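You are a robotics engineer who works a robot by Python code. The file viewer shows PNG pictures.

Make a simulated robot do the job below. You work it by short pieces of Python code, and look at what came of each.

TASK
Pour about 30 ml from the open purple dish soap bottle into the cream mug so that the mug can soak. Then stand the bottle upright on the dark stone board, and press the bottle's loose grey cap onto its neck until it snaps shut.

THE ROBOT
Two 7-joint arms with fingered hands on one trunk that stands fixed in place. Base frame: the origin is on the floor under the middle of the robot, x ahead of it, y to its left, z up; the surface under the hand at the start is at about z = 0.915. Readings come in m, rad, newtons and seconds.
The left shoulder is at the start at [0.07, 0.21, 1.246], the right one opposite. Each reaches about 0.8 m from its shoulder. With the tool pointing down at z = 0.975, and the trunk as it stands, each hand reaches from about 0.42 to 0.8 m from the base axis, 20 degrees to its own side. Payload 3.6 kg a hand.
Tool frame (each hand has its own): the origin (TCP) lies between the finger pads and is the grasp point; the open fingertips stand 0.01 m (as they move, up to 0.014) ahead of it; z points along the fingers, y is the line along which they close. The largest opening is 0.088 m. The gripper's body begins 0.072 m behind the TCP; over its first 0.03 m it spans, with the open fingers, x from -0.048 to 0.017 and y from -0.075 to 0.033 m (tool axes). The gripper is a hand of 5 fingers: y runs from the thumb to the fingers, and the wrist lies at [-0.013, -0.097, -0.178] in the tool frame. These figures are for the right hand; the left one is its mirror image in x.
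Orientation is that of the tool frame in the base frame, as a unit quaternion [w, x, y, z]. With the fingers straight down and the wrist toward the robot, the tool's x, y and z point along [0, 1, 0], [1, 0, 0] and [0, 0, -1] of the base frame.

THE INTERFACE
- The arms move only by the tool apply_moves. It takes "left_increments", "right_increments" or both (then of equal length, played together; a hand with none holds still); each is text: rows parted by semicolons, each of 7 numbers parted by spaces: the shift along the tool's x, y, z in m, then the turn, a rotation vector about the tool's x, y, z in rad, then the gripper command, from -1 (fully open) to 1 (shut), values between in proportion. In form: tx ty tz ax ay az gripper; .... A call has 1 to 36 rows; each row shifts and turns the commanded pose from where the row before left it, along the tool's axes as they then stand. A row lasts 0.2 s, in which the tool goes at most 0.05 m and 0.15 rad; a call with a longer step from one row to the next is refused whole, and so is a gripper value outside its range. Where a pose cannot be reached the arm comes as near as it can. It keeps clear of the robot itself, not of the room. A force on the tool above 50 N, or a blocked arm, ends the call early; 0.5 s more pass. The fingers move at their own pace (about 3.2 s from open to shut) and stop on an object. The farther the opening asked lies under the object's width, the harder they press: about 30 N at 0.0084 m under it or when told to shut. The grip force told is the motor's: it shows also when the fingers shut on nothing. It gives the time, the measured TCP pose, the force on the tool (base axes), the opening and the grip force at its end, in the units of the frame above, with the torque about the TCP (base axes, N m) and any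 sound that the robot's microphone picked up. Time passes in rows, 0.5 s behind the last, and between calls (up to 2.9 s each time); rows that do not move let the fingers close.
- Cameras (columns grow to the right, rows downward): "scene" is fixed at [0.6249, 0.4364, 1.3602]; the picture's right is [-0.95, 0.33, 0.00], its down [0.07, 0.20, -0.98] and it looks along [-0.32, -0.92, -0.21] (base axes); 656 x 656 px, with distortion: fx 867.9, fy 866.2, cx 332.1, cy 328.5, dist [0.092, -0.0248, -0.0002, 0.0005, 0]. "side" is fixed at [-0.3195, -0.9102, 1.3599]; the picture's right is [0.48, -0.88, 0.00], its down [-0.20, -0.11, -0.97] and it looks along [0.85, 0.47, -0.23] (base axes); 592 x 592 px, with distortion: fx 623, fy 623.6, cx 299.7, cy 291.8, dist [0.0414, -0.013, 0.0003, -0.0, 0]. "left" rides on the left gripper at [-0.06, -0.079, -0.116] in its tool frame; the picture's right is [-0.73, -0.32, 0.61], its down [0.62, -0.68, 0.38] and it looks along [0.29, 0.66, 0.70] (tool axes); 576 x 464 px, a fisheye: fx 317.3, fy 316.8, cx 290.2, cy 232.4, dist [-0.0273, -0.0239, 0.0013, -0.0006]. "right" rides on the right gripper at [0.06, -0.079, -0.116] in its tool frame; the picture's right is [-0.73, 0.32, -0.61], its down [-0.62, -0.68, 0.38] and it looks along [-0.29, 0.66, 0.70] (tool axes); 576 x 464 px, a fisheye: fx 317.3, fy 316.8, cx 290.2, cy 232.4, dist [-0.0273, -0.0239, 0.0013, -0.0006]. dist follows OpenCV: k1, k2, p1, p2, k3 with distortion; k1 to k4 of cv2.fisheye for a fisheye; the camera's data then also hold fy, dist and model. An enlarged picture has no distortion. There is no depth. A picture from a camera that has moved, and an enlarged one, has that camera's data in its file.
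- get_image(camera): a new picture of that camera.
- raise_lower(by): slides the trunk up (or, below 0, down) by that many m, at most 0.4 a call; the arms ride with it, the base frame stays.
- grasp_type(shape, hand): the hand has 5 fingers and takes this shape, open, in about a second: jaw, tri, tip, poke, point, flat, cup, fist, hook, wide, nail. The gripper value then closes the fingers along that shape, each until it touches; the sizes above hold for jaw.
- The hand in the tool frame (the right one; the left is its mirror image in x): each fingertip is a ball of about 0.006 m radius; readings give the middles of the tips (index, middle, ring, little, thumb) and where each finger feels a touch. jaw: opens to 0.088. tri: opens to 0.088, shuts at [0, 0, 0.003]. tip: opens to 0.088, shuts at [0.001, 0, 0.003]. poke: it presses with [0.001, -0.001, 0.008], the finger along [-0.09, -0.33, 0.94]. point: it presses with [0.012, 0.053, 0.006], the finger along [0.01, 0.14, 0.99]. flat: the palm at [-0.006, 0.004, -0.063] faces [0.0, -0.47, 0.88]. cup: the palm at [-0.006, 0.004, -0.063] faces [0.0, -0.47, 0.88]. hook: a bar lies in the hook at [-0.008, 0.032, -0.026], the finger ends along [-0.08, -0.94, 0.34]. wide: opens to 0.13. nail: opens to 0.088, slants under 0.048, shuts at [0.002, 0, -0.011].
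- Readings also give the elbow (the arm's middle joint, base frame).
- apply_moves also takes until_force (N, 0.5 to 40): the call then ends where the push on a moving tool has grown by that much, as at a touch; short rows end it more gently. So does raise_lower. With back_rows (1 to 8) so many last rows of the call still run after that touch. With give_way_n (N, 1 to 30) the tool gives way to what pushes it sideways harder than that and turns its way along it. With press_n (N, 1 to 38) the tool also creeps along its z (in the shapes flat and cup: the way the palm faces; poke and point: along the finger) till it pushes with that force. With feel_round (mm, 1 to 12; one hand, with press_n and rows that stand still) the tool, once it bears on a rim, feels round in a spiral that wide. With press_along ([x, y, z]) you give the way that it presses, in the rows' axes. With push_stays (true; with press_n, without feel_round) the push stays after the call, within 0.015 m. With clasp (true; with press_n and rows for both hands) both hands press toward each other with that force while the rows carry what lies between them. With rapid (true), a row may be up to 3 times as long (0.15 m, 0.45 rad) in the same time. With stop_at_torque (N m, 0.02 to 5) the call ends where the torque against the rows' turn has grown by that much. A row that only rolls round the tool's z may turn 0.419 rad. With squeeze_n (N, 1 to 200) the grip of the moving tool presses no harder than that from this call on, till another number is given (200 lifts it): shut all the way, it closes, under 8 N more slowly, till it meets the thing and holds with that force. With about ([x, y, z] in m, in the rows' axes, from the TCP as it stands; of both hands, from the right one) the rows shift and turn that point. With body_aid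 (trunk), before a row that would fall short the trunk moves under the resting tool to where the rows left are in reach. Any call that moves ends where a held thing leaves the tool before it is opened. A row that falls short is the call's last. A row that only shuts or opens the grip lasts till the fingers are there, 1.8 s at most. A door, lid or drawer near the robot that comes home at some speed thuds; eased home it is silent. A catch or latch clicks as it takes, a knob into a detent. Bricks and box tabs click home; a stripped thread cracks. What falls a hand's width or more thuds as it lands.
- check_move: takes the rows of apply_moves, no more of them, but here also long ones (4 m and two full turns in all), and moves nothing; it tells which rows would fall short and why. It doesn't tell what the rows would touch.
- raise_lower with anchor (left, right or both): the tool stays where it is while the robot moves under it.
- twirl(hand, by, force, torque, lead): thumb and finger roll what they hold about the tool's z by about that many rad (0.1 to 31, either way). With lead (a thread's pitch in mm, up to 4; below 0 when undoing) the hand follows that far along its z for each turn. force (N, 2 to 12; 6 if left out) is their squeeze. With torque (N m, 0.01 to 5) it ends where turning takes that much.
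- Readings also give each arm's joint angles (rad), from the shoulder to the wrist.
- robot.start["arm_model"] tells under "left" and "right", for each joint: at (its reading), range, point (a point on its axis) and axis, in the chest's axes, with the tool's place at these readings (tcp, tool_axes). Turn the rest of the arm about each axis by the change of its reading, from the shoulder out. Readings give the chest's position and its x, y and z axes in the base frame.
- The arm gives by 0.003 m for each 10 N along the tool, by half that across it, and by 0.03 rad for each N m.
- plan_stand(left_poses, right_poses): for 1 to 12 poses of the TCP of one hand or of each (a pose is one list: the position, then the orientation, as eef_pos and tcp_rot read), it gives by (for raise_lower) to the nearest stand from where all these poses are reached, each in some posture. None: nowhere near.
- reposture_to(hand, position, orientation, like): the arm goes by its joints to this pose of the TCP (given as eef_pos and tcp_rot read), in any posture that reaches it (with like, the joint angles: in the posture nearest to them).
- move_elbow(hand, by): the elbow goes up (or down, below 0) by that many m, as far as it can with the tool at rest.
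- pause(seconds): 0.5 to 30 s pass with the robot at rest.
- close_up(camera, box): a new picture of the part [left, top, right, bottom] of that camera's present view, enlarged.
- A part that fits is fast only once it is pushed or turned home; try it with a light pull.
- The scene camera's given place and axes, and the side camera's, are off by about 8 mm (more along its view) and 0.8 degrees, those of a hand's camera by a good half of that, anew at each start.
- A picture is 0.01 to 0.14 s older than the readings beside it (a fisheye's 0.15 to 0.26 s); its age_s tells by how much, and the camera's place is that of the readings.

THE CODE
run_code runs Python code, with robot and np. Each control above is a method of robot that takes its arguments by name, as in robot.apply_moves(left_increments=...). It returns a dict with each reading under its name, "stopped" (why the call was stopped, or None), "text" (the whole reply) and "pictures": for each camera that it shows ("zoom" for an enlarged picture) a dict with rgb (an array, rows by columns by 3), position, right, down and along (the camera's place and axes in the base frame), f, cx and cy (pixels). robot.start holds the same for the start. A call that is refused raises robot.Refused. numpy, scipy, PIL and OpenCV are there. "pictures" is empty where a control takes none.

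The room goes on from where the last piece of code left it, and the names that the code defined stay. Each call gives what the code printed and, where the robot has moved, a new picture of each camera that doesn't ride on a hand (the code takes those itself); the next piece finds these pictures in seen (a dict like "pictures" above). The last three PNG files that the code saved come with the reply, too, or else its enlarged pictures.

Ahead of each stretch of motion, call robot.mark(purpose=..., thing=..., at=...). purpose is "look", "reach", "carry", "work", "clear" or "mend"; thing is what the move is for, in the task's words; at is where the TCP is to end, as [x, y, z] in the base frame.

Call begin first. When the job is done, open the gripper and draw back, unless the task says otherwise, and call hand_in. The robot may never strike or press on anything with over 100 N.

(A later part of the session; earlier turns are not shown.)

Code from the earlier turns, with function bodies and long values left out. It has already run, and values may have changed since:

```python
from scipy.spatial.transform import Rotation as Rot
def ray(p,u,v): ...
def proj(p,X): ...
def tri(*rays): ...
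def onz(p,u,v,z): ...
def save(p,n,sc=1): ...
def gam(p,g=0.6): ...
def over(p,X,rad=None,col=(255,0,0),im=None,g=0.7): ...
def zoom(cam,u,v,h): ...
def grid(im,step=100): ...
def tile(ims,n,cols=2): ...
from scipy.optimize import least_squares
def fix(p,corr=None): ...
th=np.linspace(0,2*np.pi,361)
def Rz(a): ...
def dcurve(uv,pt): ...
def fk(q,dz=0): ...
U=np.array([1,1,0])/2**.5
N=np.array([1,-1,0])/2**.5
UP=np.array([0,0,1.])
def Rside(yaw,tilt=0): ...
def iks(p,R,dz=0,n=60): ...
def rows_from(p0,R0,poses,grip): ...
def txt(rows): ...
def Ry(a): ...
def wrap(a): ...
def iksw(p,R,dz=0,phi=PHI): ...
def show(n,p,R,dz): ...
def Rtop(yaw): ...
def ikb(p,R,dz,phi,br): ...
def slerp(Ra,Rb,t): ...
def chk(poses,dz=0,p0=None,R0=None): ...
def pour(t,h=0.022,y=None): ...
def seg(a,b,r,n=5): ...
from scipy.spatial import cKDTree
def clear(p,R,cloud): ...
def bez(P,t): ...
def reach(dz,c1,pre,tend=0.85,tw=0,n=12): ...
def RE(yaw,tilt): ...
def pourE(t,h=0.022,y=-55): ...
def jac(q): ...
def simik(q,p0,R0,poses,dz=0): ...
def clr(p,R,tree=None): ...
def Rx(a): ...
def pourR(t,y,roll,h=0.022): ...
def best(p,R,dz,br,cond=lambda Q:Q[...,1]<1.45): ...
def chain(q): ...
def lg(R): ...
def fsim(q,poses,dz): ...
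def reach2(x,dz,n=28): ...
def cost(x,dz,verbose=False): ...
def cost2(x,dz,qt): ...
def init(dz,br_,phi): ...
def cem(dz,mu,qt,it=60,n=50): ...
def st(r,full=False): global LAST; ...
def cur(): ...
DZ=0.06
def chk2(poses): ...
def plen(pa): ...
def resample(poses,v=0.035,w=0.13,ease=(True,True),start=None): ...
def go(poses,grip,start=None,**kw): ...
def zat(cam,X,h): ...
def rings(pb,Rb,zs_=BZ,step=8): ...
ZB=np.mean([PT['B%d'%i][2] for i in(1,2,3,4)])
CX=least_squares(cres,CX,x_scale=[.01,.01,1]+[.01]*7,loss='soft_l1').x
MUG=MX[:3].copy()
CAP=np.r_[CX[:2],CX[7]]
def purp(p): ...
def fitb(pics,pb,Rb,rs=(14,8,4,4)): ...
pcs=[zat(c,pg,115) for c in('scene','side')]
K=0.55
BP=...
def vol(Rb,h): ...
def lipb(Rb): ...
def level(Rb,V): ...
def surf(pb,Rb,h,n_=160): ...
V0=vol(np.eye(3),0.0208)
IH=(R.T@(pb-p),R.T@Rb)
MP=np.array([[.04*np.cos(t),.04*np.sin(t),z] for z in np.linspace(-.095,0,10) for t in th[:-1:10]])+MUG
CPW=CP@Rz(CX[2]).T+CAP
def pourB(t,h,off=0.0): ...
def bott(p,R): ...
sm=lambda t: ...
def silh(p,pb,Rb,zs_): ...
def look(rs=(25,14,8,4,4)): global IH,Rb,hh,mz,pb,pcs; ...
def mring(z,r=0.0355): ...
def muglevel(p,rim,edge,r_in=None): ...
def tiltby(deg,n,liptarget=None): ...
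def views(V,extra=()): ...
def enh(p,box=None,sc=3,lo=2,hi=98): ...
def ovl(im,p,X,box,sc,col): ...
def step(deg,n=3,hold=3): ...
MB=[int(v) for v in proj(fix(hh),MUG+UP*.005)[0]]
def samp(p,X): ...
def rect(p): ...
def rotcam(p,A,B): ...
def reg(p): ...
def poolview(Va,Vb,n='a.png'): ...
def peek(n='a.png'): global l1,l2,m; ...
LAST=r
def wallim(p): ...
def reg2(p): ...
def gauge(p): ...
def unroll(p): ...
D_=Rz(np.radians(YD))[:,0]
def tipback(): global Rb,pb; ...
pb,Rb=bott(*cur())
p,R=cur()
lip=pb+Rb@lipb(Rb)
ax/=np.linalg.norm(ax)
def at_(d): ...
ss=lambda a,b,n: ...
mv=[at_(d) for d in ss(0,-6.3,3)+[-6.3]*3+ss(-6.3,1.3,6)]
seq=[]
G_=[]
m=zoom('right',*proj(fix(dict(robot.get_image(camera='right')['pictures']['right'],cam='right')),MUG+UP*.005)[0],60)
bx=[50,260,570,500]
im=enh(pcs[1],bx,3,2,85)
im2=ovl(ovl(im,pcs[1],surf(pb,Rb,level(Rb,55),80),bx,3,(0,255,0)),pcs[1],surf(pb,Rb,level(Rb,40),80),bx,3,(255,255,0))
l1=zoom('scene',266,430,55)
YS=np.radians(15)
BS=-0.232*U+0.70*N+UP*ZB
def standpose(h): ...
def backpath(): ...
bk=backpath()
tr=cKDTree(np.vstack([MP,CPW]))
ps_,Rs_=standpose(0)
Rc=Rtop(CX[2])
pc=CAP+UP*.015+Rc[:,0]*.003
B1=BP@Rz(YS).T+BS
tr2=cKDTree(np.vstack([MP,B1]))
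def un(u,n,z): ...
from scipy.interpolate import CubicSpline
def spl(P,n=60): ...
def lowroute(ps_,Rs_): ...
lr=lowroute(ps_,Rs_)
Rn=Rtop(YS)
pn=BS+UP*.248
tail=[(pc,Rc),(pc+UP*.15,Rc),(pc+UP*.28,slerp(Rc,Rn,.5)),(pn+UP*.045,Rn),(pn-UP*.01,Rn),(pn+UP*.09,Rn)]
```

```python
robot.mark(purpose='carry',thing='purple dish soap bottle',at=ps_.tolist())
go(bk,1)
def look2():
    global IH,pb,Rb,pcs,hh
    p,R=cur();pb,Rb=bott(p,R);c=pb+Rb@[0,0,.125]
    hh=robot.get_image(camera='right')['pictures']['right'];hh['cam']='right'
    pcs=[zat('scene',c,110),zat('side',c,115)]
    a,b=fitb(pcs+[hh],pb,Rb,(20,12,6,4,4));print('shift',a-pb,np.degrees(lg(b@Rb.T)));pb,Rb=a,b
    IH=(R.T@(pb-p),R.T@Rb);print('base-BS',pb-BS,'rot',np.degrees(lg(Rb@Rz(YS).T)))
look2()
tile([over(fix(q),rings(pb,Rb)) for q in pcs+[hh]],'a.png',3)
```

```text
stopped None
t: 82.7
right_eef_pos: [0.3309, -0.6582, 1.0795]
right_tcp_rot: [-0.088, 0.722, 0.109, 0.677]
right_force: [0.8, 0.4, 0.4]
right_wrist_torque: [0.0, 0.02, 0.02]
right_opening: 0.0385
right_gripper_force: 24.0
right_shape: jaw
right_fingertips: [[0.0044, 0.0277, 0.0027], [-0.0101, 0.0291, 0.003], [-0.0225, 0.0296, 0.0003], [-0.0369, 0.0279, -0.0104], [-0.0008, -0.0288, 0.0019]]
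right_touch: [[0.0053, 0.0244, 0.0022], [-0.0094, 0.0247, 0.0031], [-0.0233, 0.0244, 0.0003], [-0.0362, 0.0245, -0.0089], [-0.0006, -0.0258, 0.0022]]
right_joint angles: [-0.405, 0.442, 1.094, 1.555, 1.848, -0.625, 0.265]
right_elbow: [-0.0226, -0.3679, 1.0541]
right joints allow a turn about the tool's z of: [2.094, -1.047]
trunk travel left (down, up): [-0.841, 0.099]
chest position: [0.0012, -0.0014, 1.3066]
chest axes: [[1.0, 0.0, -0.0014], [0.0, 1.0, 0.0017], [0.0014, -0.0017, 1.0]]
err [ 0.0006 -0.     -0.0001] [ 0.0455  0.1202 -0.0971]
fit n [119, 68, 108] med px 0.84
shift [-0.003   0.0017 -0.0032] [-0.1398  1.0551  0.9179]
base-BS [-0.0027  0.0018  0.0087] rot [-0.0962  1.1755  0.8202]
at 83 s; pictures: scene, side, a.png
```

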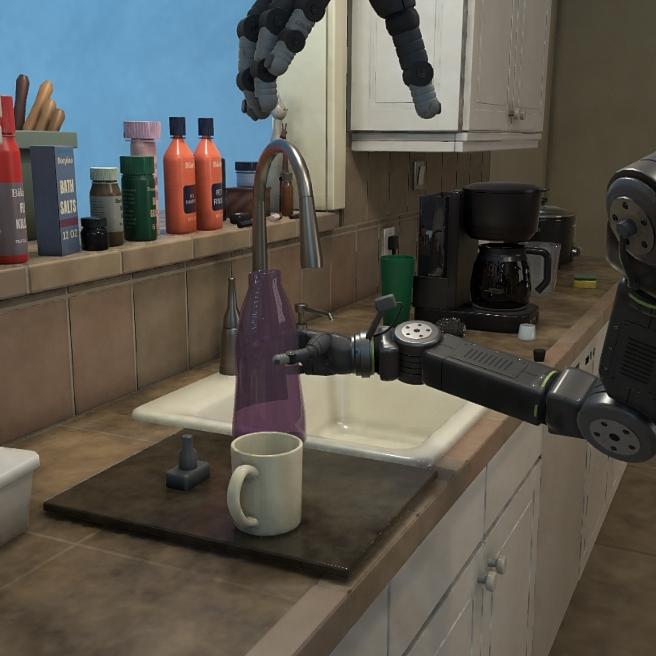

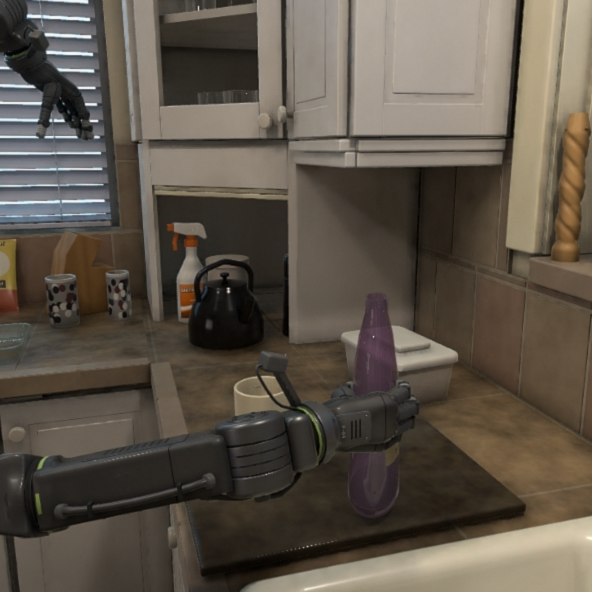

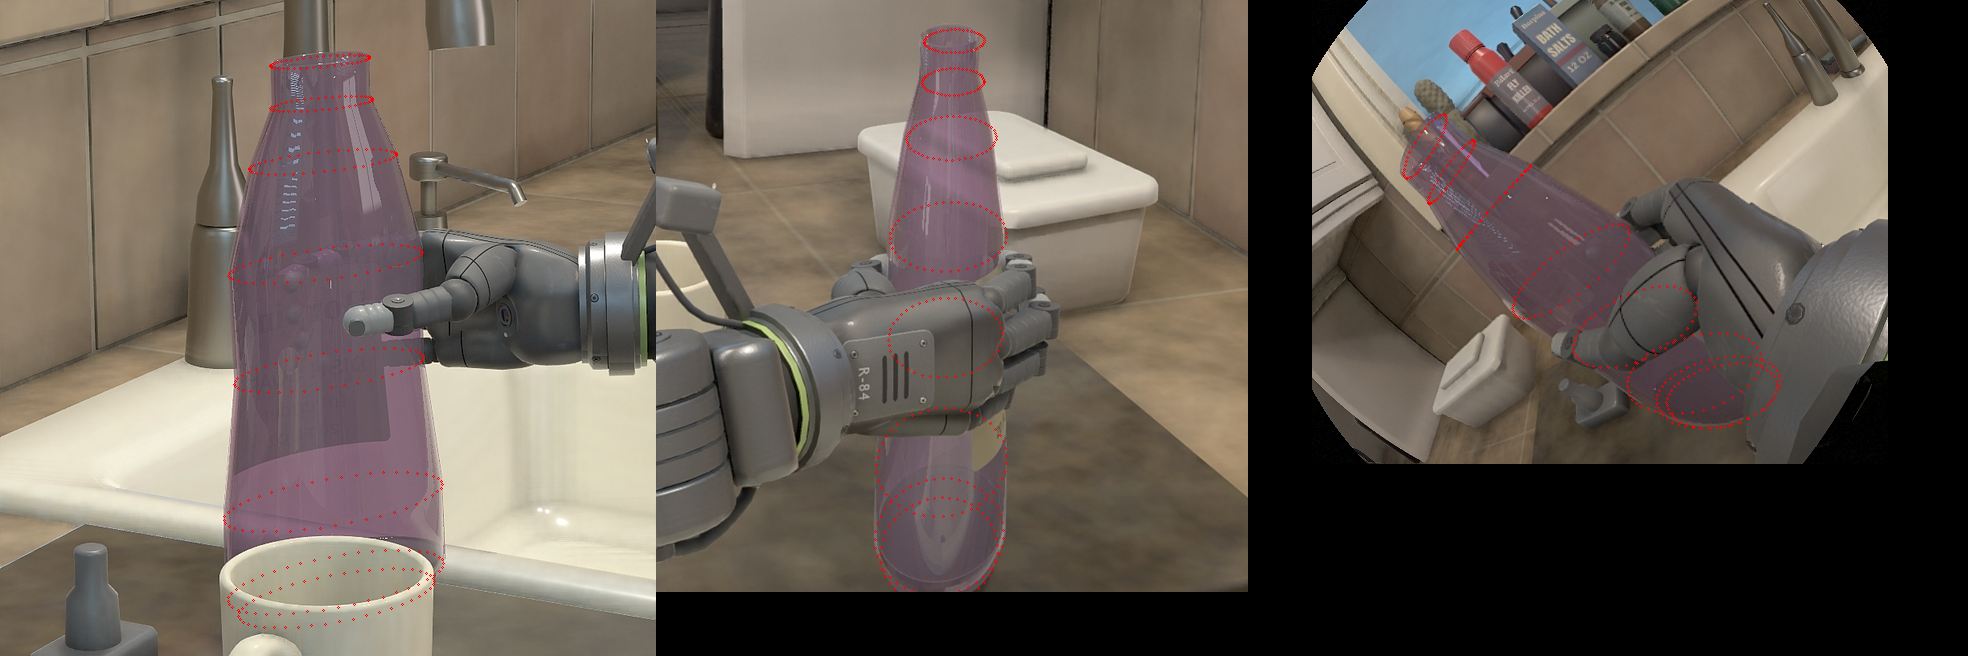

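```python
c=pb+Rb@[0,0,.12];pcs=[zat('scene',c,110),zat('side',c,122)]
for i in range(3): pb,Rb=fitb(pcs,pb,Rb,(10,6,4));print('base-BS',pb-BS,'rot',np.degrees(lg(Rb@Rz(YS).T)))
tile([over(fix(q),rings(pb,Rb)) for q in pcs],'a.png')
```

```text
fit n [126, 116] med px 0.48
base-BS [-0.0021  0.0022  0.0084] rot [-0.6763  1.2181  1.3125]
fit n [128, 116] med px 0.47
base-BS [-0.0021  0.0022  0.0084] rot [-0.6761  1.2186  1.2994]
fit n [128, 116] med px 0.47
base-BS [-0.0021  0.0022  0.0084] rot [-0.6799  1.219   1.2892]
at 83 s; pictures: a.png
```

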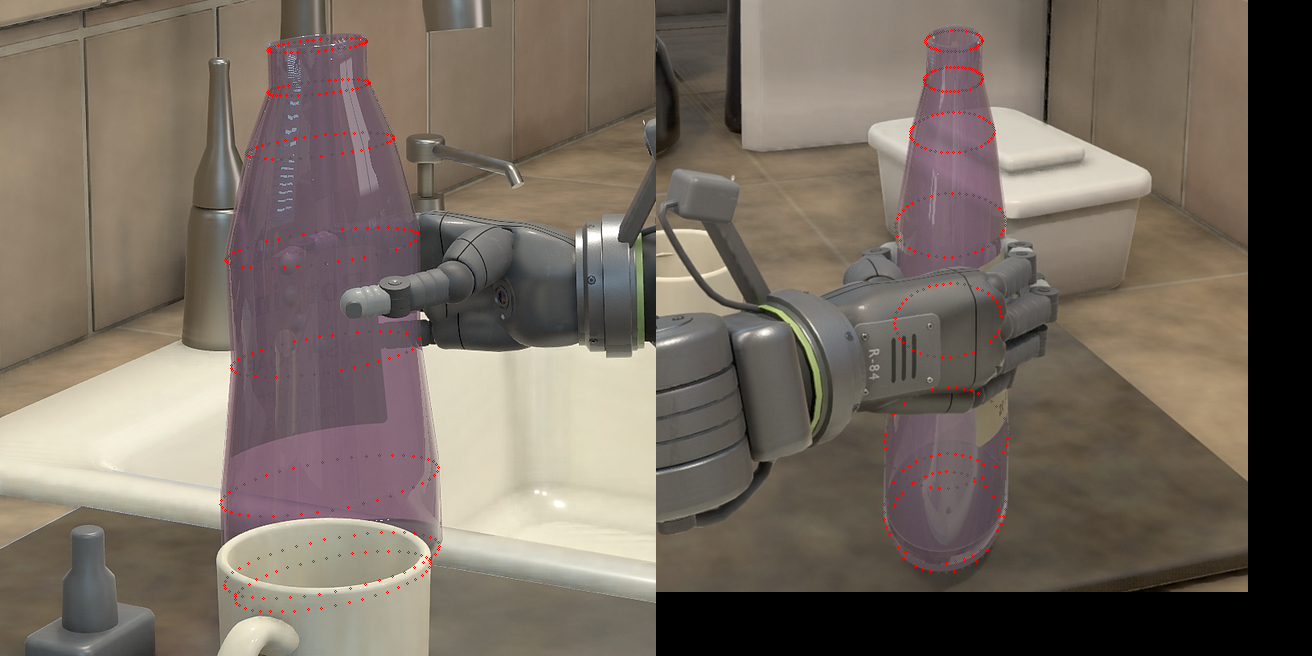

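```python
YS=np.radians(16.3);p,R=cur();IH=(R.T@(pb-p),R.T@Rb)
a=standpose(0.0035);mv=[((p+a[0])/2,slerp(R,a[1],.5)),a]+[standpose(h) for h in(0.0022,0.001,0,-0.001,-0.002,-0.003)]
robot.mark(purpose='carry',thing='purple dish soap bottle',at=standpose(0)[0].tolist())
r=go(mv,1,until_force=2.5)
pb,Rb=bott(*cur());c=pb+Rb@[0,0,.12];pcs=[zat('scene',c,110),zat('side',c,122)]
pb,Rb=fitb(pcs,pb,Rb,(10,6,4,4));print('base-BS',pb-BS,'rot',np.degrees(lg(Rb@Rz(YS).T)))
```

```text
stopped stopped in row 8 (right hand): the force on the tool changed by as much as was asked; the commanded pose now lies on the row's line, as far along as the tool got
t: 85.5
right_eef_pos: [0.329, -0.662, 1.0692]
right_tcp_rot: [-0.092, 0.715, 0.107, 0.685]
right_force: [0.2, 1.3, 1.1]
right_wrist_torque: [0.0, -0.01, -0.01]
right_opening: 0.0388
right_gripper_force: 23.8
right_shape: jaw
right_fingertips: [[0.0044, 0.0277, 0.0027], [-0.0092, 0.0279, 0.0031], [-0.0236, 0.0274, 0.0001], [-0.0369, 0.0279, -0.0104], [0.0008, -0.0286, 0.0016]]
right_touch: [[0.0055, 0.0248, 0.0038], [-0.009, 0.025, 0.0026], [-0.0232, 0.0242, -0.0003], [-0.0362, 0.0233, -0.0093], [-0.0001, -0.0264, 0.002]]
right_joint angles: [-0.363, 0.433, 1.105, 1.499, 1.883, -0.66, 0.206]
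right_elbow: [-0.0145, -0.3623, 1.0494]
right joints allow a turn about the tool's z of: [2.094, -1.047]
trunk travel left (down, up): [-0.842, 0.098]
chest position: [0.0011, -0.0012, 1.3066]
chest axes: [[1.0, 0.0, -0.0013], [0.0, 1.0, 0.0015], [0.0013, -0.0015, 1.0]]
stopped in row 8 (right hand): the force on the tool changed by as much as was asked; the commanded pose now lies on the row's line, as far along as the tool got
err [-0.0011  0.0001  0.0011] [-0.0384  0.0753  0.1409]
fit n [128, 108] med px 0.48
base-BS [ 0.0008  0.0014 -0.0004] rot [ 0.6652 -0.2513 -0.1844]
at 86 s; pictures: scene, side, 272_zoom.png, 273_zoom.png
```

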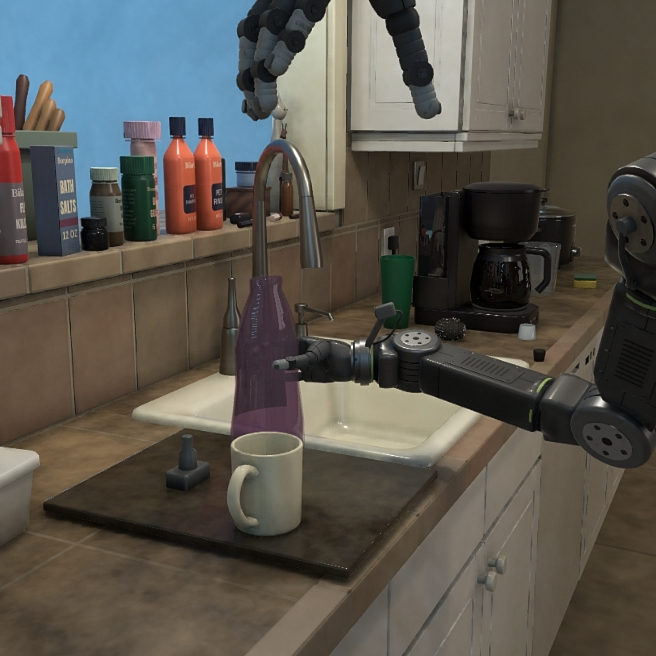

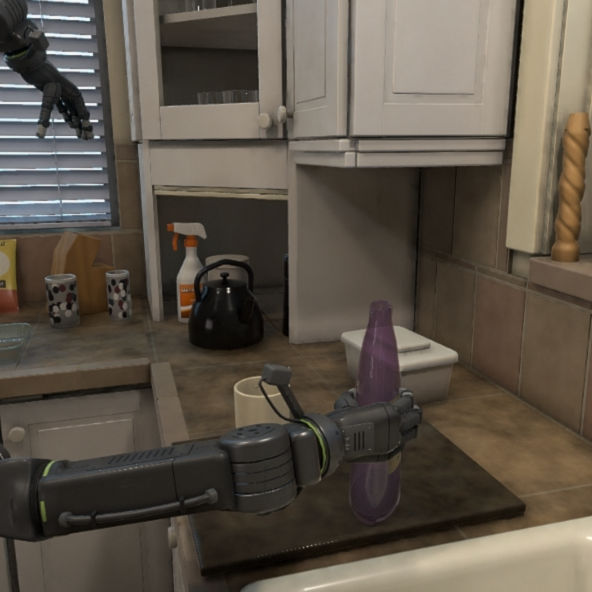

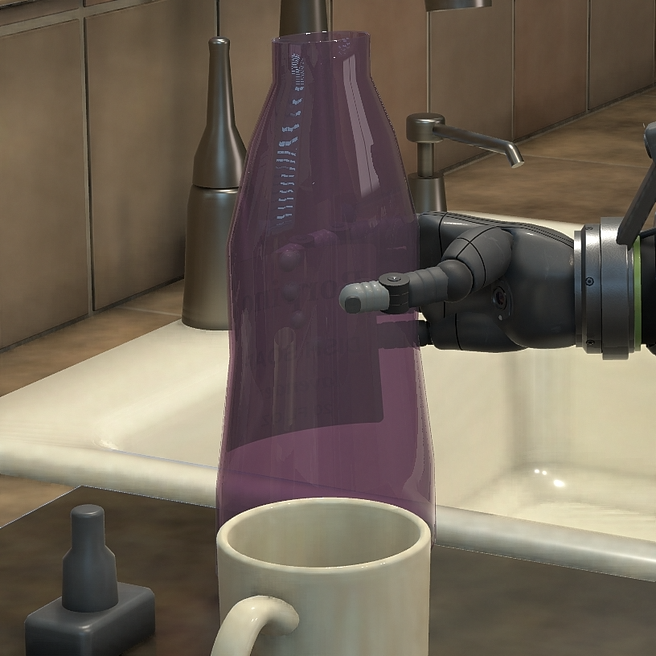

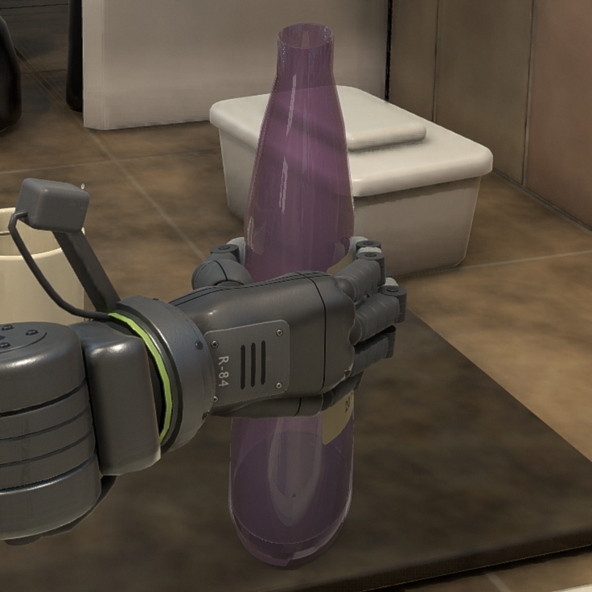

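```python
B1=BP@Rz(YS).T+np.r_[pb[:2],ZB];tr2=cKDTree(np.vstack([MP,B1]))
pc=CAP+UP*.0155+Rc[:,0]*.001
lr=resample(lowroute(*cur()),v=0.024,w=0.11);print(len(lr),np.round([clr(*a,tr2) for a in lr],3))
c=chk2(lr+[(pc,Rc)]);print(c)
if c.startswith('every'):
    robot.mark(purpose='clear',thing='purple dish soap bottle',at=lr[4][0].tolist())
    r=robot.apply_moves(right_increments='0 0 0 0 0 0 -1');st(r)
    r=robot.grasp_type(shape='tri',hand='right');st(r)
    if r['right_opening']>0.08:
        lr=resample(lowroute(*cur()),v=0.024,w=0.11)
        robot.mark(purpose='reach',thing='grey cap',at=pc.tolist())
        go(lr,[-1]*(len(lr)-9)+[-0.4]*9)
        hh=robot.get_image(camera='right')['pictures']['right'];hh['cam']='right'
        save(over(fix(hh),CPW[::3]),'a.png',2)
```

```text
26 [0.011 0.015 0.025 0.034 0.034 0.032 0.031 0.031 0.034 0.037 0.04  0.042 0.043 0.04  0.037 0.035 0.035 0.036 0.039 0.043 0.045 0.044 0.047 0.04  0.033 0.03 ]
every row is in reach
stopped None
t: 87.2
right_eef_pos: [0.3289, -0.662, 1.069]
right_tcp_rot: [-0.092, 0.715, 0.107, 0.685]
right_force: [-0.9, 0.4, 0.7]
right_mean force: [0.16, 0.1, 0.31]
right_wrist_torque: [-0.02, 0.01, 0.02]
right_opening: 0.087
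right_gripper_force: 0.1
right_shape: jaw
right_fingertips: [[0.0052, 0.0479, 0.0021], [-0.008, 0.0487, 0.0042], [-0.0221, 0.0504, -0.0005], [-0.0357, 0.0469, -0.015], [0.0002, -0.0502, 0.0005]]
right_joint angles: [-0.363, 0.431, 1.105, 1.501, 1.883, -0.66, 0.206]
right_elbow: [-0.0145, -0.3623, 1.0494]
right joints allow a turn about the tool's z of: [2.094, -1.047]
trunk travel left (down, up): [-0.842, 0.098]
chest position: [0.0011, -0.0013, 1.3066]
chest axes: [[1.0, 0.0, -0.0013], [0.0, 1.0, 0.0016], [0.0013, -0.0016, 1.0]]
stopped None
t: 88.1
right_eef_pos: [0.3287, -0.6618, 1.0691]
right_tcp_rot: [-0.092, 0.715, 0.107, 0.685]
right_force: [0.2, 0.2, 0.0]
right_wrist_torque: [0.0, -0.01, 0.01]
right_opening: 0.0865
right_gripper_force: 0.3
right_shape: tri
right_fingertips: [[0.0084, 0.0486, 0.0023], [-0.0072, 0.0497, 0.0032], [-0.0211, -0.0059, -0.045], [-0.0305, -0.0076, -0.0481], [0.0002, -0.0502, 0.0005]]
right_joint angles: [-0.365, 0.431, 1.105, 1.501, 1.883, -0.66, 0.206]
right_elbow: [-0.0145, -0.3623, 1.0494]
trunk travel left (down, up): [-0.842, 0.098]
chest position: [0.001, -0.0012, 1.3066]
chest axes: [[1.0, 0.0, -0.0013], [0.0, 1.0, 0.0015], [0.0013, -0.0015, 1.0]]
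stopped None
t: 94.1
right_eef_pos: [0.454, -0.6089, 0.9977]
right_tcp_rot: [0.0, 0.923, 0.386, 0.0]
right_force: [0.6, -0.1, -0.5]
right_wrist_torque: [-0.02, 0.0, -0.01]
right_opening: 0.0627
right_gripper_force: 0.0
right_shape: tri
right_fingertips: [[0.0068, 0.0372, 0.0047], [-0.0068, 0.0372, 0.0032], [-0.0206, -0.0061, -0.0468], [-0.0318, -0.0068, -0.0517], [0.0006, -0.0379, 0.0027]]
right_joint angles: [-0.93, 1.632, 0.473, 1.532, 0.958, -0.735, 1.189]
right_elbow: [0.1098, -0.5155, 1.3049]
right joints allow a turn about the tool's z of: [1.222, -0.349]
trunk travel left (down, up): [-0.842, 0.098]
chest position: [0.0025, -0.0021, 1.3082]
chest axes: [[1.0, 0.0, -0.0023], [0.0, 1.0, 0.0019], [0.0023, -0.0019, 1.0]]
err [ 0.0027 -0.0007  0.0005] [-0.      0.     -0.0435]
at 95 s; pictures: scene, side, a.png
```

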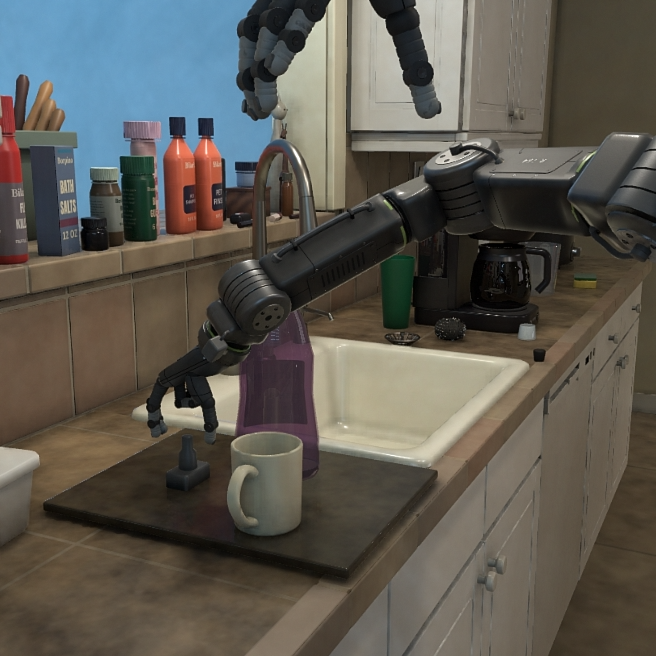

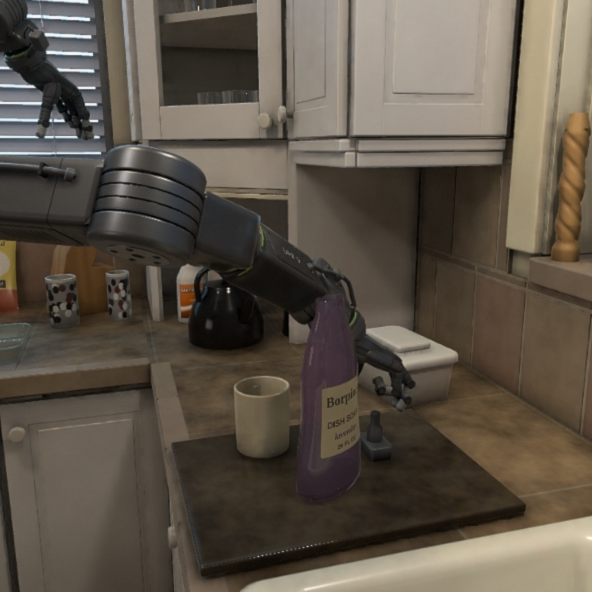

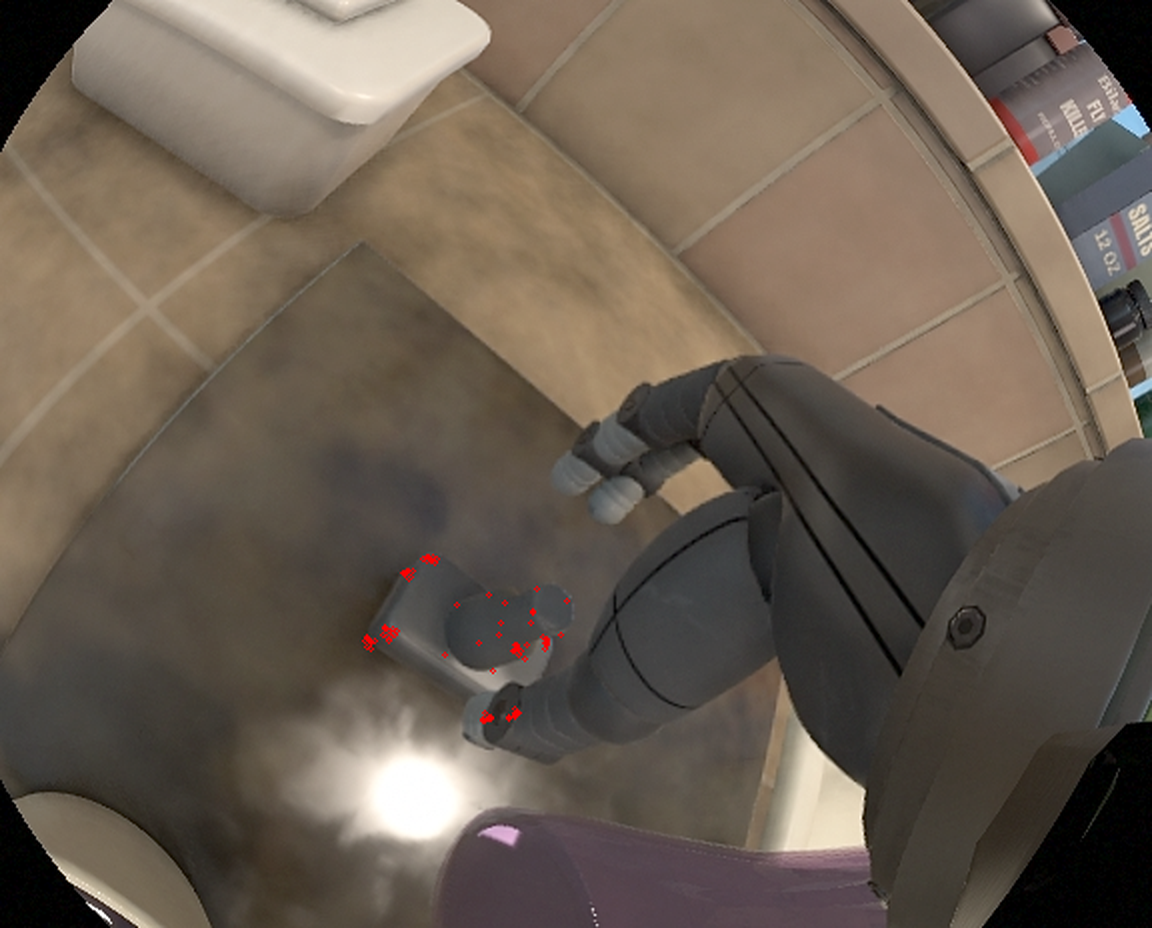

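```python
tp=tri(ray(fix(dict(seen['scene'],cam='scene')),277,310),ray(fix(dict(seen['side'],cam='side')),330,320))[0];print(tp)
c=np.r_[tp[:2],ZB+.12];pcs=[zat('scene',c,112),zat('side',c,120)]
best_=None
for y0 in(-20,-5,10):
    a,b=np.r_[tp[:2],ZB],Rz(np.radians(y0))
    for i in range(3): a,b=fitb(pcs,a,b,(20,10,5,4))
    print(a,np.degrees(lg(b)),a@U,a@N)
pb,Rb=a,b
lv=zat('side',pb+UP*.015,50);lv2=zat('scene',pb+UP*.015,55)
tile([over(fix(q),rings(pb,Rb)) for q in pcs],'a.png')
tile([grid(gam(q,.55),50) for q in(lv,lv2)],'b.png')
```

```text
[ 0.3362 -0.5926  1.1526]
fit n [86, 143] med px 0.9
fit n [88, 142] med px 0.88
fit n [89, 142] med px 0.93
[ 0.338  -0.5932  0.931 ] [-0.0716 -0.3944 -9.8393] -0.1804181244973261 0.6584627441214933
fit n [86, 143] med px 0.89
fit n [87, 143] med px 0.91
fit n [87, 141] med px 0.88
[ 0.338  -0.5932  0.931 ] [-0.0772 -0.3769 -9.8977] -0.18048496339001785 0.6584474848833787
fit n [79, 138] med px 0.5
fit n [80, 140] med px 0.52
fit n [81, 140] med px 0.5
[ 0.3408 -0.5921  0.9307] [  0.3207  -1.2742 -10.0022] -0.17767967417431604 0.6597087885523484
at 97 s; pictures: a.png, b.png
```

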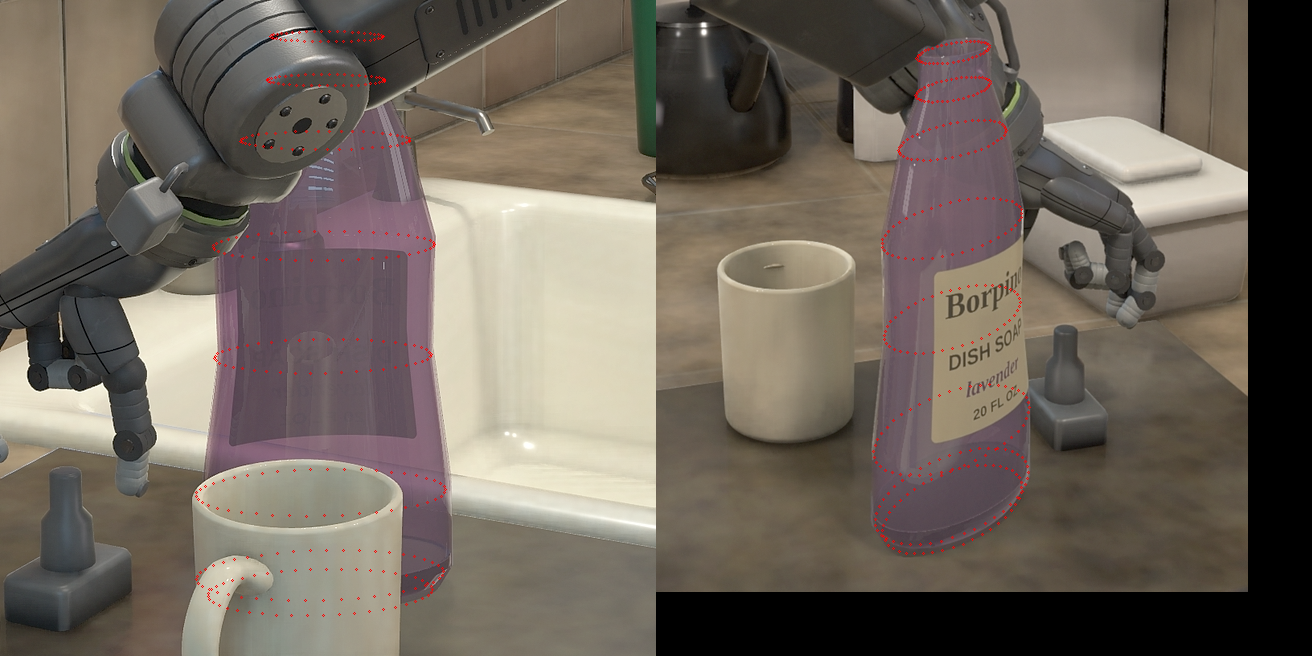

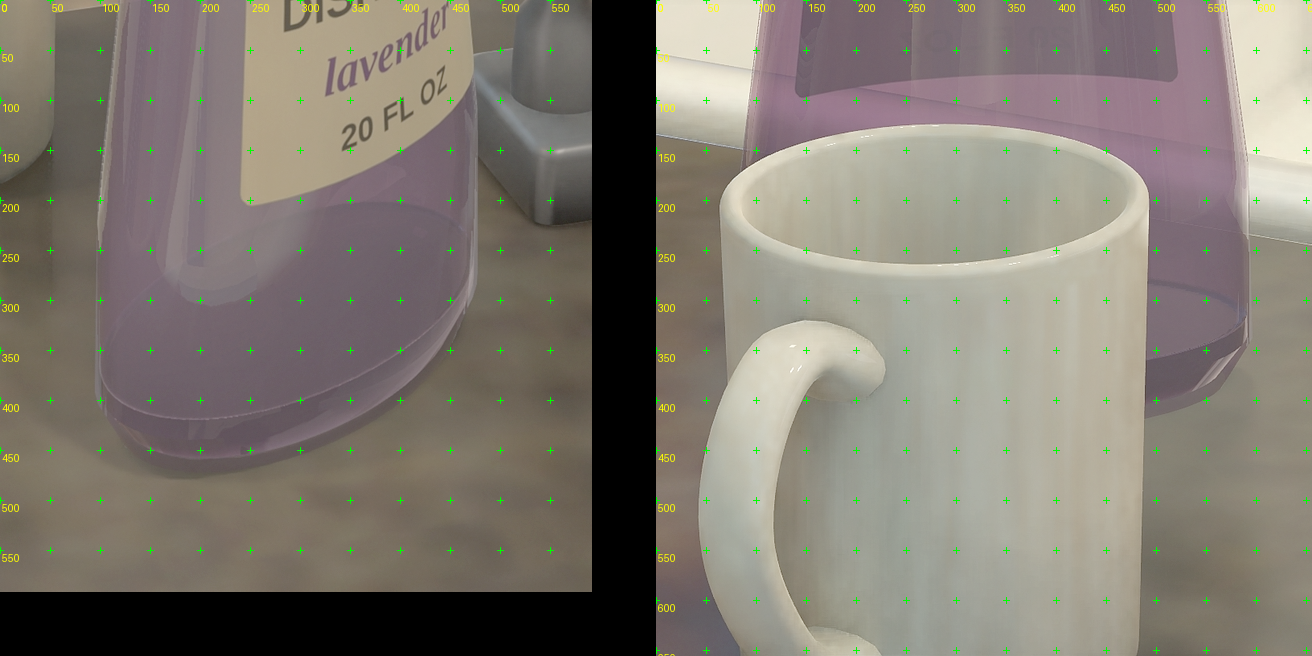

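```python
for k in range(2):
    pcs=[zat('scene',c,112),zat('side',c,120)]
    a,b=np.r_[.339,-.593,ZB],Rz(np.radians(-10))
    for i in range(2): a,b=fitb(pcs,a,b,(14,8,5,4))
    print(a,np.degrees(lg(b)))
pb,Rb=a,b
w1=zat('side',pb+UP*.22,55);w2=zat('scene',pb+UP*.22+[.03,0,0],60)
hh=robot.get_image(camera='right')['pictures']['right'];hh['cam']='right'
tile([gam(w1,.55),gam(w2,.55)]+[over(fix(q),rings(pb,Rb)) for q in pcs],'a.png')
save(over(fix(hh),rings(pb,Rb)),'b.png',2)
```

```text
fit n [91, 150] med px 0.85
fit n [91, 149] med px 0.87
[ 0.338  -0.5931  0.9309] [-0.0701 -0.4122 -9.4948]
fit n [81, 143] med px 0.5
fit n [81, 142] med px 0.51
[ 0.3409 -0.5921  0.9308] [ 0.373  -1.3136 -9.917 ]
at 97 s; pictures: a.png, b.png
```

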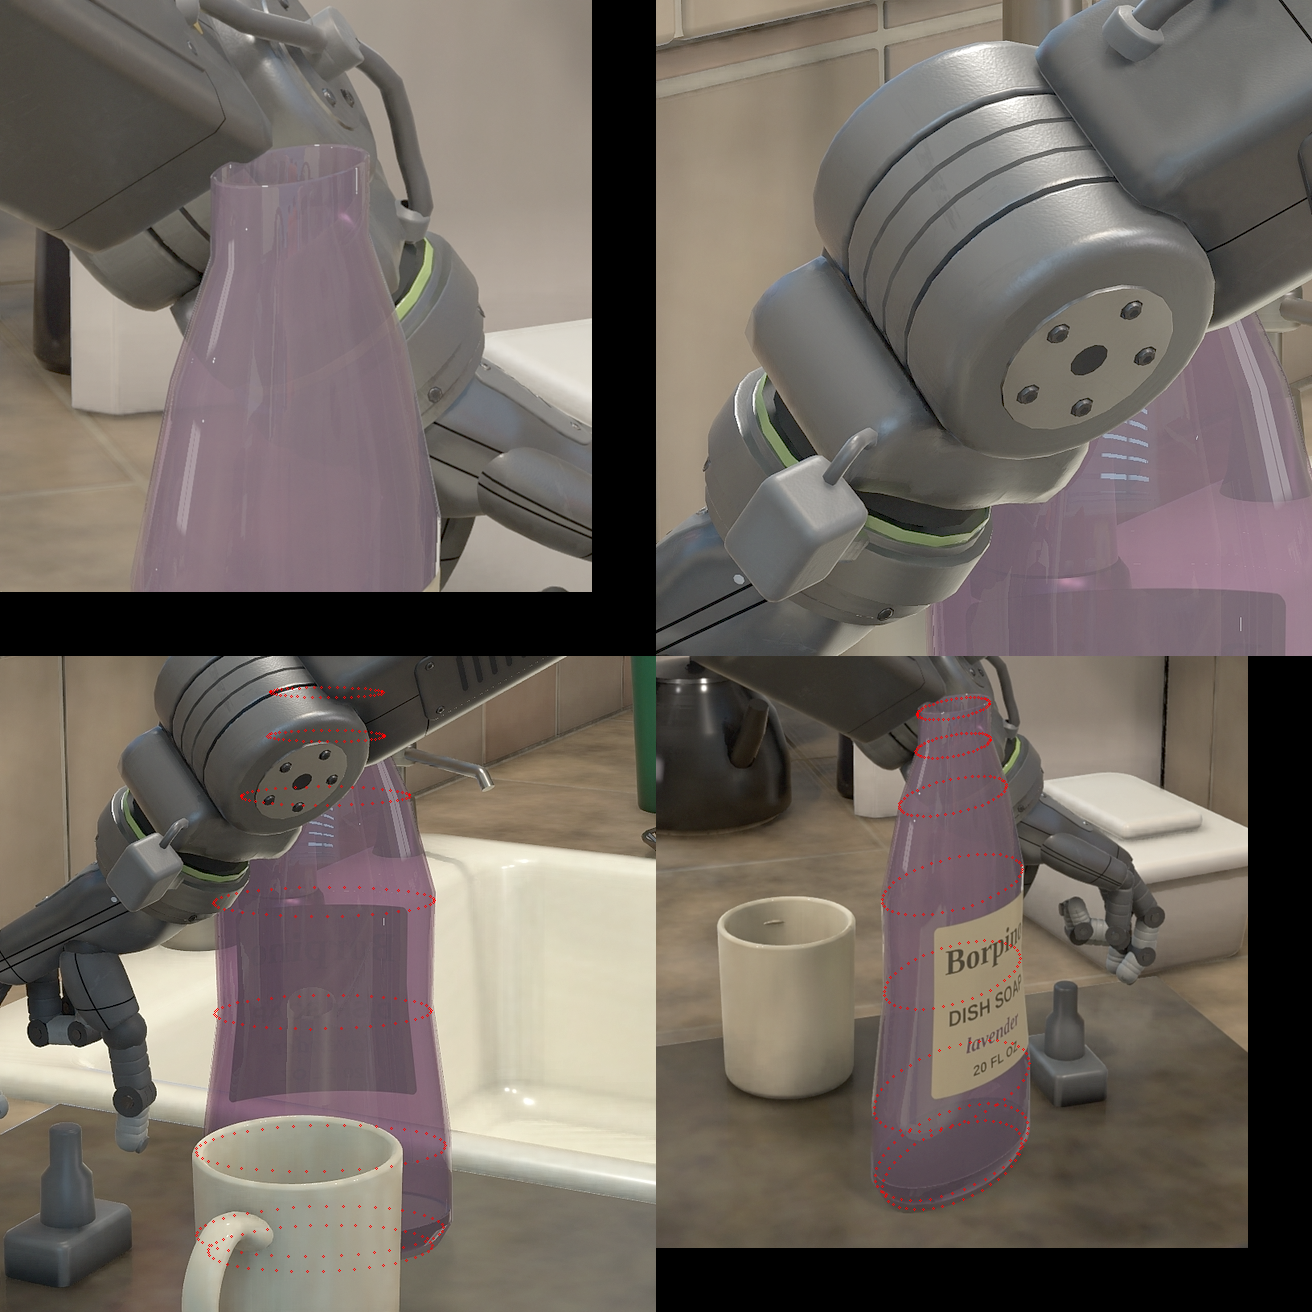

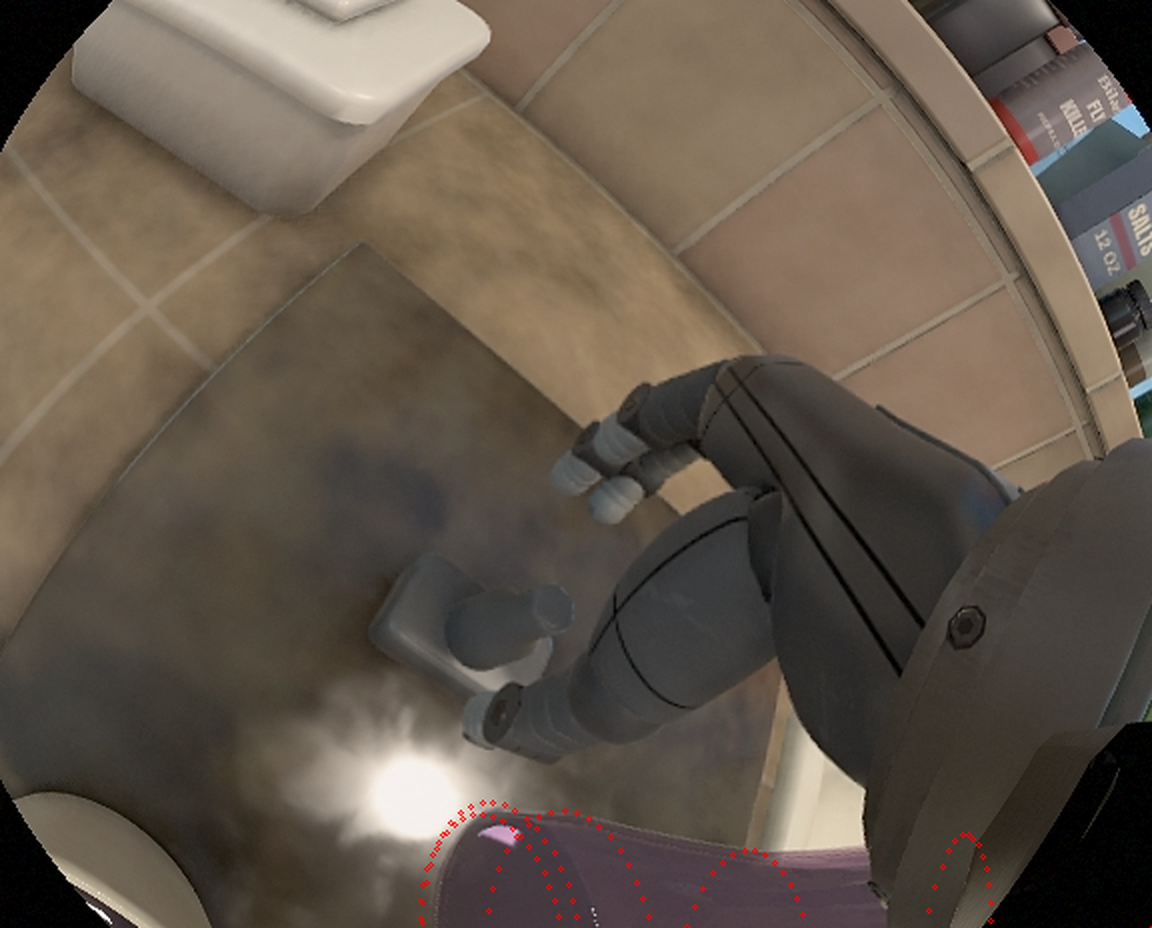

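```python
def upfit(pics,x0):
    def f(x):
        r=[]
        for p,z,a_,pts in pics:
            uv=proj(fix(p),np.c_[a_*np.cos(th),a_*K*np.sin(th),0*th+(z if z is not None else x[3])]@Rz(x[2]).T+[x[0],x[1],ZB]);r+=[dcurve(uv,np.array(q,float)) for q in pts]
        return np.array(r)
    so=least_squares(f,x0,x_scale=[.01,.01,1,.01]);print(so.x,np.degrees(so.x[2]),so.fun.round(1));return so.x
xb=upfit([(lv,None,.0543,[(100,365),(125,407),(185,419),(260,410),(340,385),(400,350),(450,305),(380,201)]),(lv,0.0009,.0503,[(185,477),(260,468),(340,443),(130,463)]),(lv,.0094,.0556,[(95,385),(478,285)]),(lv2,None,.0543,[(492,359),(560,342),(500,281)]),(lv2,.0094,.0556,[(596,340)]),(lv2,.0009,.0503,[(492,418)])],[.339,-.593,-.17,.015])
print('left in bottle',vol(np.eye(3),xb[3]),'poured',V0-vol(np.eye(3),xb[3]))
NK=np.r_[xb[:2],ZB+.2515];print(onz(fix(w1),291,167,ZB+.2515),NK)
B2=BP@Rz(xb[2]).T+np.r_[xb[:2],ZB];tr3=cKDTree(np.vstack([MP,B2]))
p,R=cur()
for beta in(0,15,30):
    Rk=Rside(xb[2],np.radians(90-beta));pk=NK-UP*.009
    P=spl([p,p+[.012,.026,.004],p+[.016,.042,.05],p+[.0,.045,.15],pk+[.05,.025,.05],pk+[.005,.003,.045],pk+UP*.022],40)
    up_=[(a,slerp(R,Rk,x*x*(3-2*x))) for a,x in zip(P,sm((np.linspace(0,1,41)[1:]-.05)/.8))]
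    Rk2=Rside(np.radians(18),np.radians(90-beta));pk2=BS+UP*.2425
    more=[(pk,Rk),(pk+UP*.012,Rk),(pk2+UP*.012,Rk2),(pk2,Rk2),(pk2+UP*.035,Rk2),(pc+UP*.27,Rc),(pc,Rc)]
    print(beta,np.round([clr(*a,tr3) for a in [(p,R)]+up_[::2]],3));print(chk2(up_[1::2]+more+tail[1:]))
    print(simik(np.array(LAST['right_joint angles']),p,R,up_[3::4]+more,DZ).round(2)[::2])
```

```text
[ 0.3363 -0.5931 -0.1982  0.0155] -11.355184329593225 [-1.8  0.8 -0.7 -1.7 -0.2 -1.8 -1.7  1.7  3.2  0.8  3.   5.6 -0.7  2.4  0.7  1.8 -3.6 -3.2  0.4]
left in bottle 58.38006442705702 poured 26.36922572026218
[ 0.3328 -0.5949  1.1825] [ 0.3363 -0.5931  1.1825]
0 [-0.01  -0.002  0.014  0.027  0.038  0.041  0.052  0.061  0.063  0.064  0.061  0.055  0.045  0.035  0.033  0.029  0.032  0.036  0.04   0.039  0.033]
every row is in reach
[[-0.95  1.71  0.47  1.58  0.93 -0.78  1.32  0.13 -0.51  1.32  0.    0.2 ]
 [-0.78  1.68  0.56  1.69  0.96 -1.16  1.41  0.12 -0.51  1.32  0.    0.26]
 [-0.46  1.85  0.29  1.7   1.15 -1.41  1.7   0.14 -0.5   1.38  0.    0.01]
 [-0.2   2.19 -0.09  1.72  1.51 -1.39  1.94  0.13 -0.46  1.47  0.    0.02]
 [ 0.11  2.23 -0.39  1.83  1.54 -1.39  1.92  0.08 -0.46  1.49  0.    0.  ]
 [ 0.12  2.17 -0.5   1.89  1.44 -1.31  2.01  0.08 -0.47  1.47  0.    0.09]
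 [ 0.38  2.18 -0.8   1.76  1.41 -0.92  1.34  0.03 -0.47  1.46  0.    0.13]
 [ 0.39  2.2  -0.76  1.74  1.47 -0.95  1.29  0.03 -0.47  1.47  0.    0.36]
 [ 0.    1.31 -0.28  1.43  0.78 -0.83  1.    0.1  -0.5   1.22  0.    0.47]]
15 [-0.01  -0.002  0.014  0.026  0.036  0.041  0.048  0.053  0.053  0.053  0.05   0.047  0.042  0.03   0.025  0.025  0.027  0.032  0.037  0.038  0.032]
every row is in reach
[[-0.95  1.7   0.47  1.59  0.93 -0.77  1.32  0.13 -0.51  1.32  0.    0.2 ]
 [-0.77  1.62  0.57  1.72  0.91 -1.13  1.43  0.11 -0.52  1.31  0.    0.28]
 [-0.18  1.69  0.12  1.8   0.97 -1.4   1.75  0.11 -0.51  1.34  0.    0.  ]
 [ 0.09  2.01 -0.22  1.9   1.26 -1.4   2.12  0.09 -0.49  1.43  0.    0.02]
 [ 0.45  2.15 -0.59  2.    1.32 -1.33  2.11  0.03 -0.47  1.46  0.    0.03]
 [ 0.46  2.13 -0.75  2.05  1.2  -1.23  2.21  0.02 -0.48  1.44  0.    0.17]
 [ 0.64  2.18 -1.01  1.8   1.42 -0.73  1.38 -0.01 -0.47  1.44  0.    0.23]
 [ 0.65  2.21 -0.96  1.79  1.48 -0.77  1.32 -0.01 -0.47  1.45  0.    0.36]
 [ 0.11  1.37 -0.47  1.43  0.81 -0.78  1.07  0.1  -0.51  1.24  0.    0.36]]
30 [-0.01  -0.002  0.014  0.025  0.034  0.04   0.042  0.046  0.044  0.042  0.038  0.035  0.032  0.027  0.018  0.02   0.022  0.027  0.032  0.034  0.031]
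every row is in reach
[[-0.95  1.7   0.47  1.59  0.93 -0.77  1.32  0.13 -0.51  1.31  0.    0.2 ]
 [-0.77  1.56  0.59  1.75  0.86 -1.11  1.44  0.1  -0.52  1.3   0.    0.31]
 [-0.91  1.49  0.95  1.89  0.8  -1.4   1.77  0.08 -0.52  1.29  0.    0.02]
 [-1.15  0.68  1.84  2.15  1.77 -1.41  1.64 -0.13 -0.43  1.22  1.54  0.  ]
 [-1.15  1.14  1.39  2.08  0.73 -1.41  1.96 -0.02 -0.5   1.26  1.46  0.  ]
 [-1.15  1.09  1.3   2.11  0.7  -1.41  1.99 -0.03 -0.49  1.25  0.08  0.  ]
 [-1.14  1.02  1.47  1.83  1.13 -1.13  1.15 -0.05 -0.49  1.25  0.05  0.  ]
 [-1.14  1.05  1.53  1.82  1.15 -1.2   1.14 -0.04 -0.49  1.25  0.    0.01]
 [-1.15  1.79  0.4   1.43  0.89 -0.51  1.46  0.15 -0.51  1.31  0.    0.  ]]
at 97 s; pictures: scene, side
```

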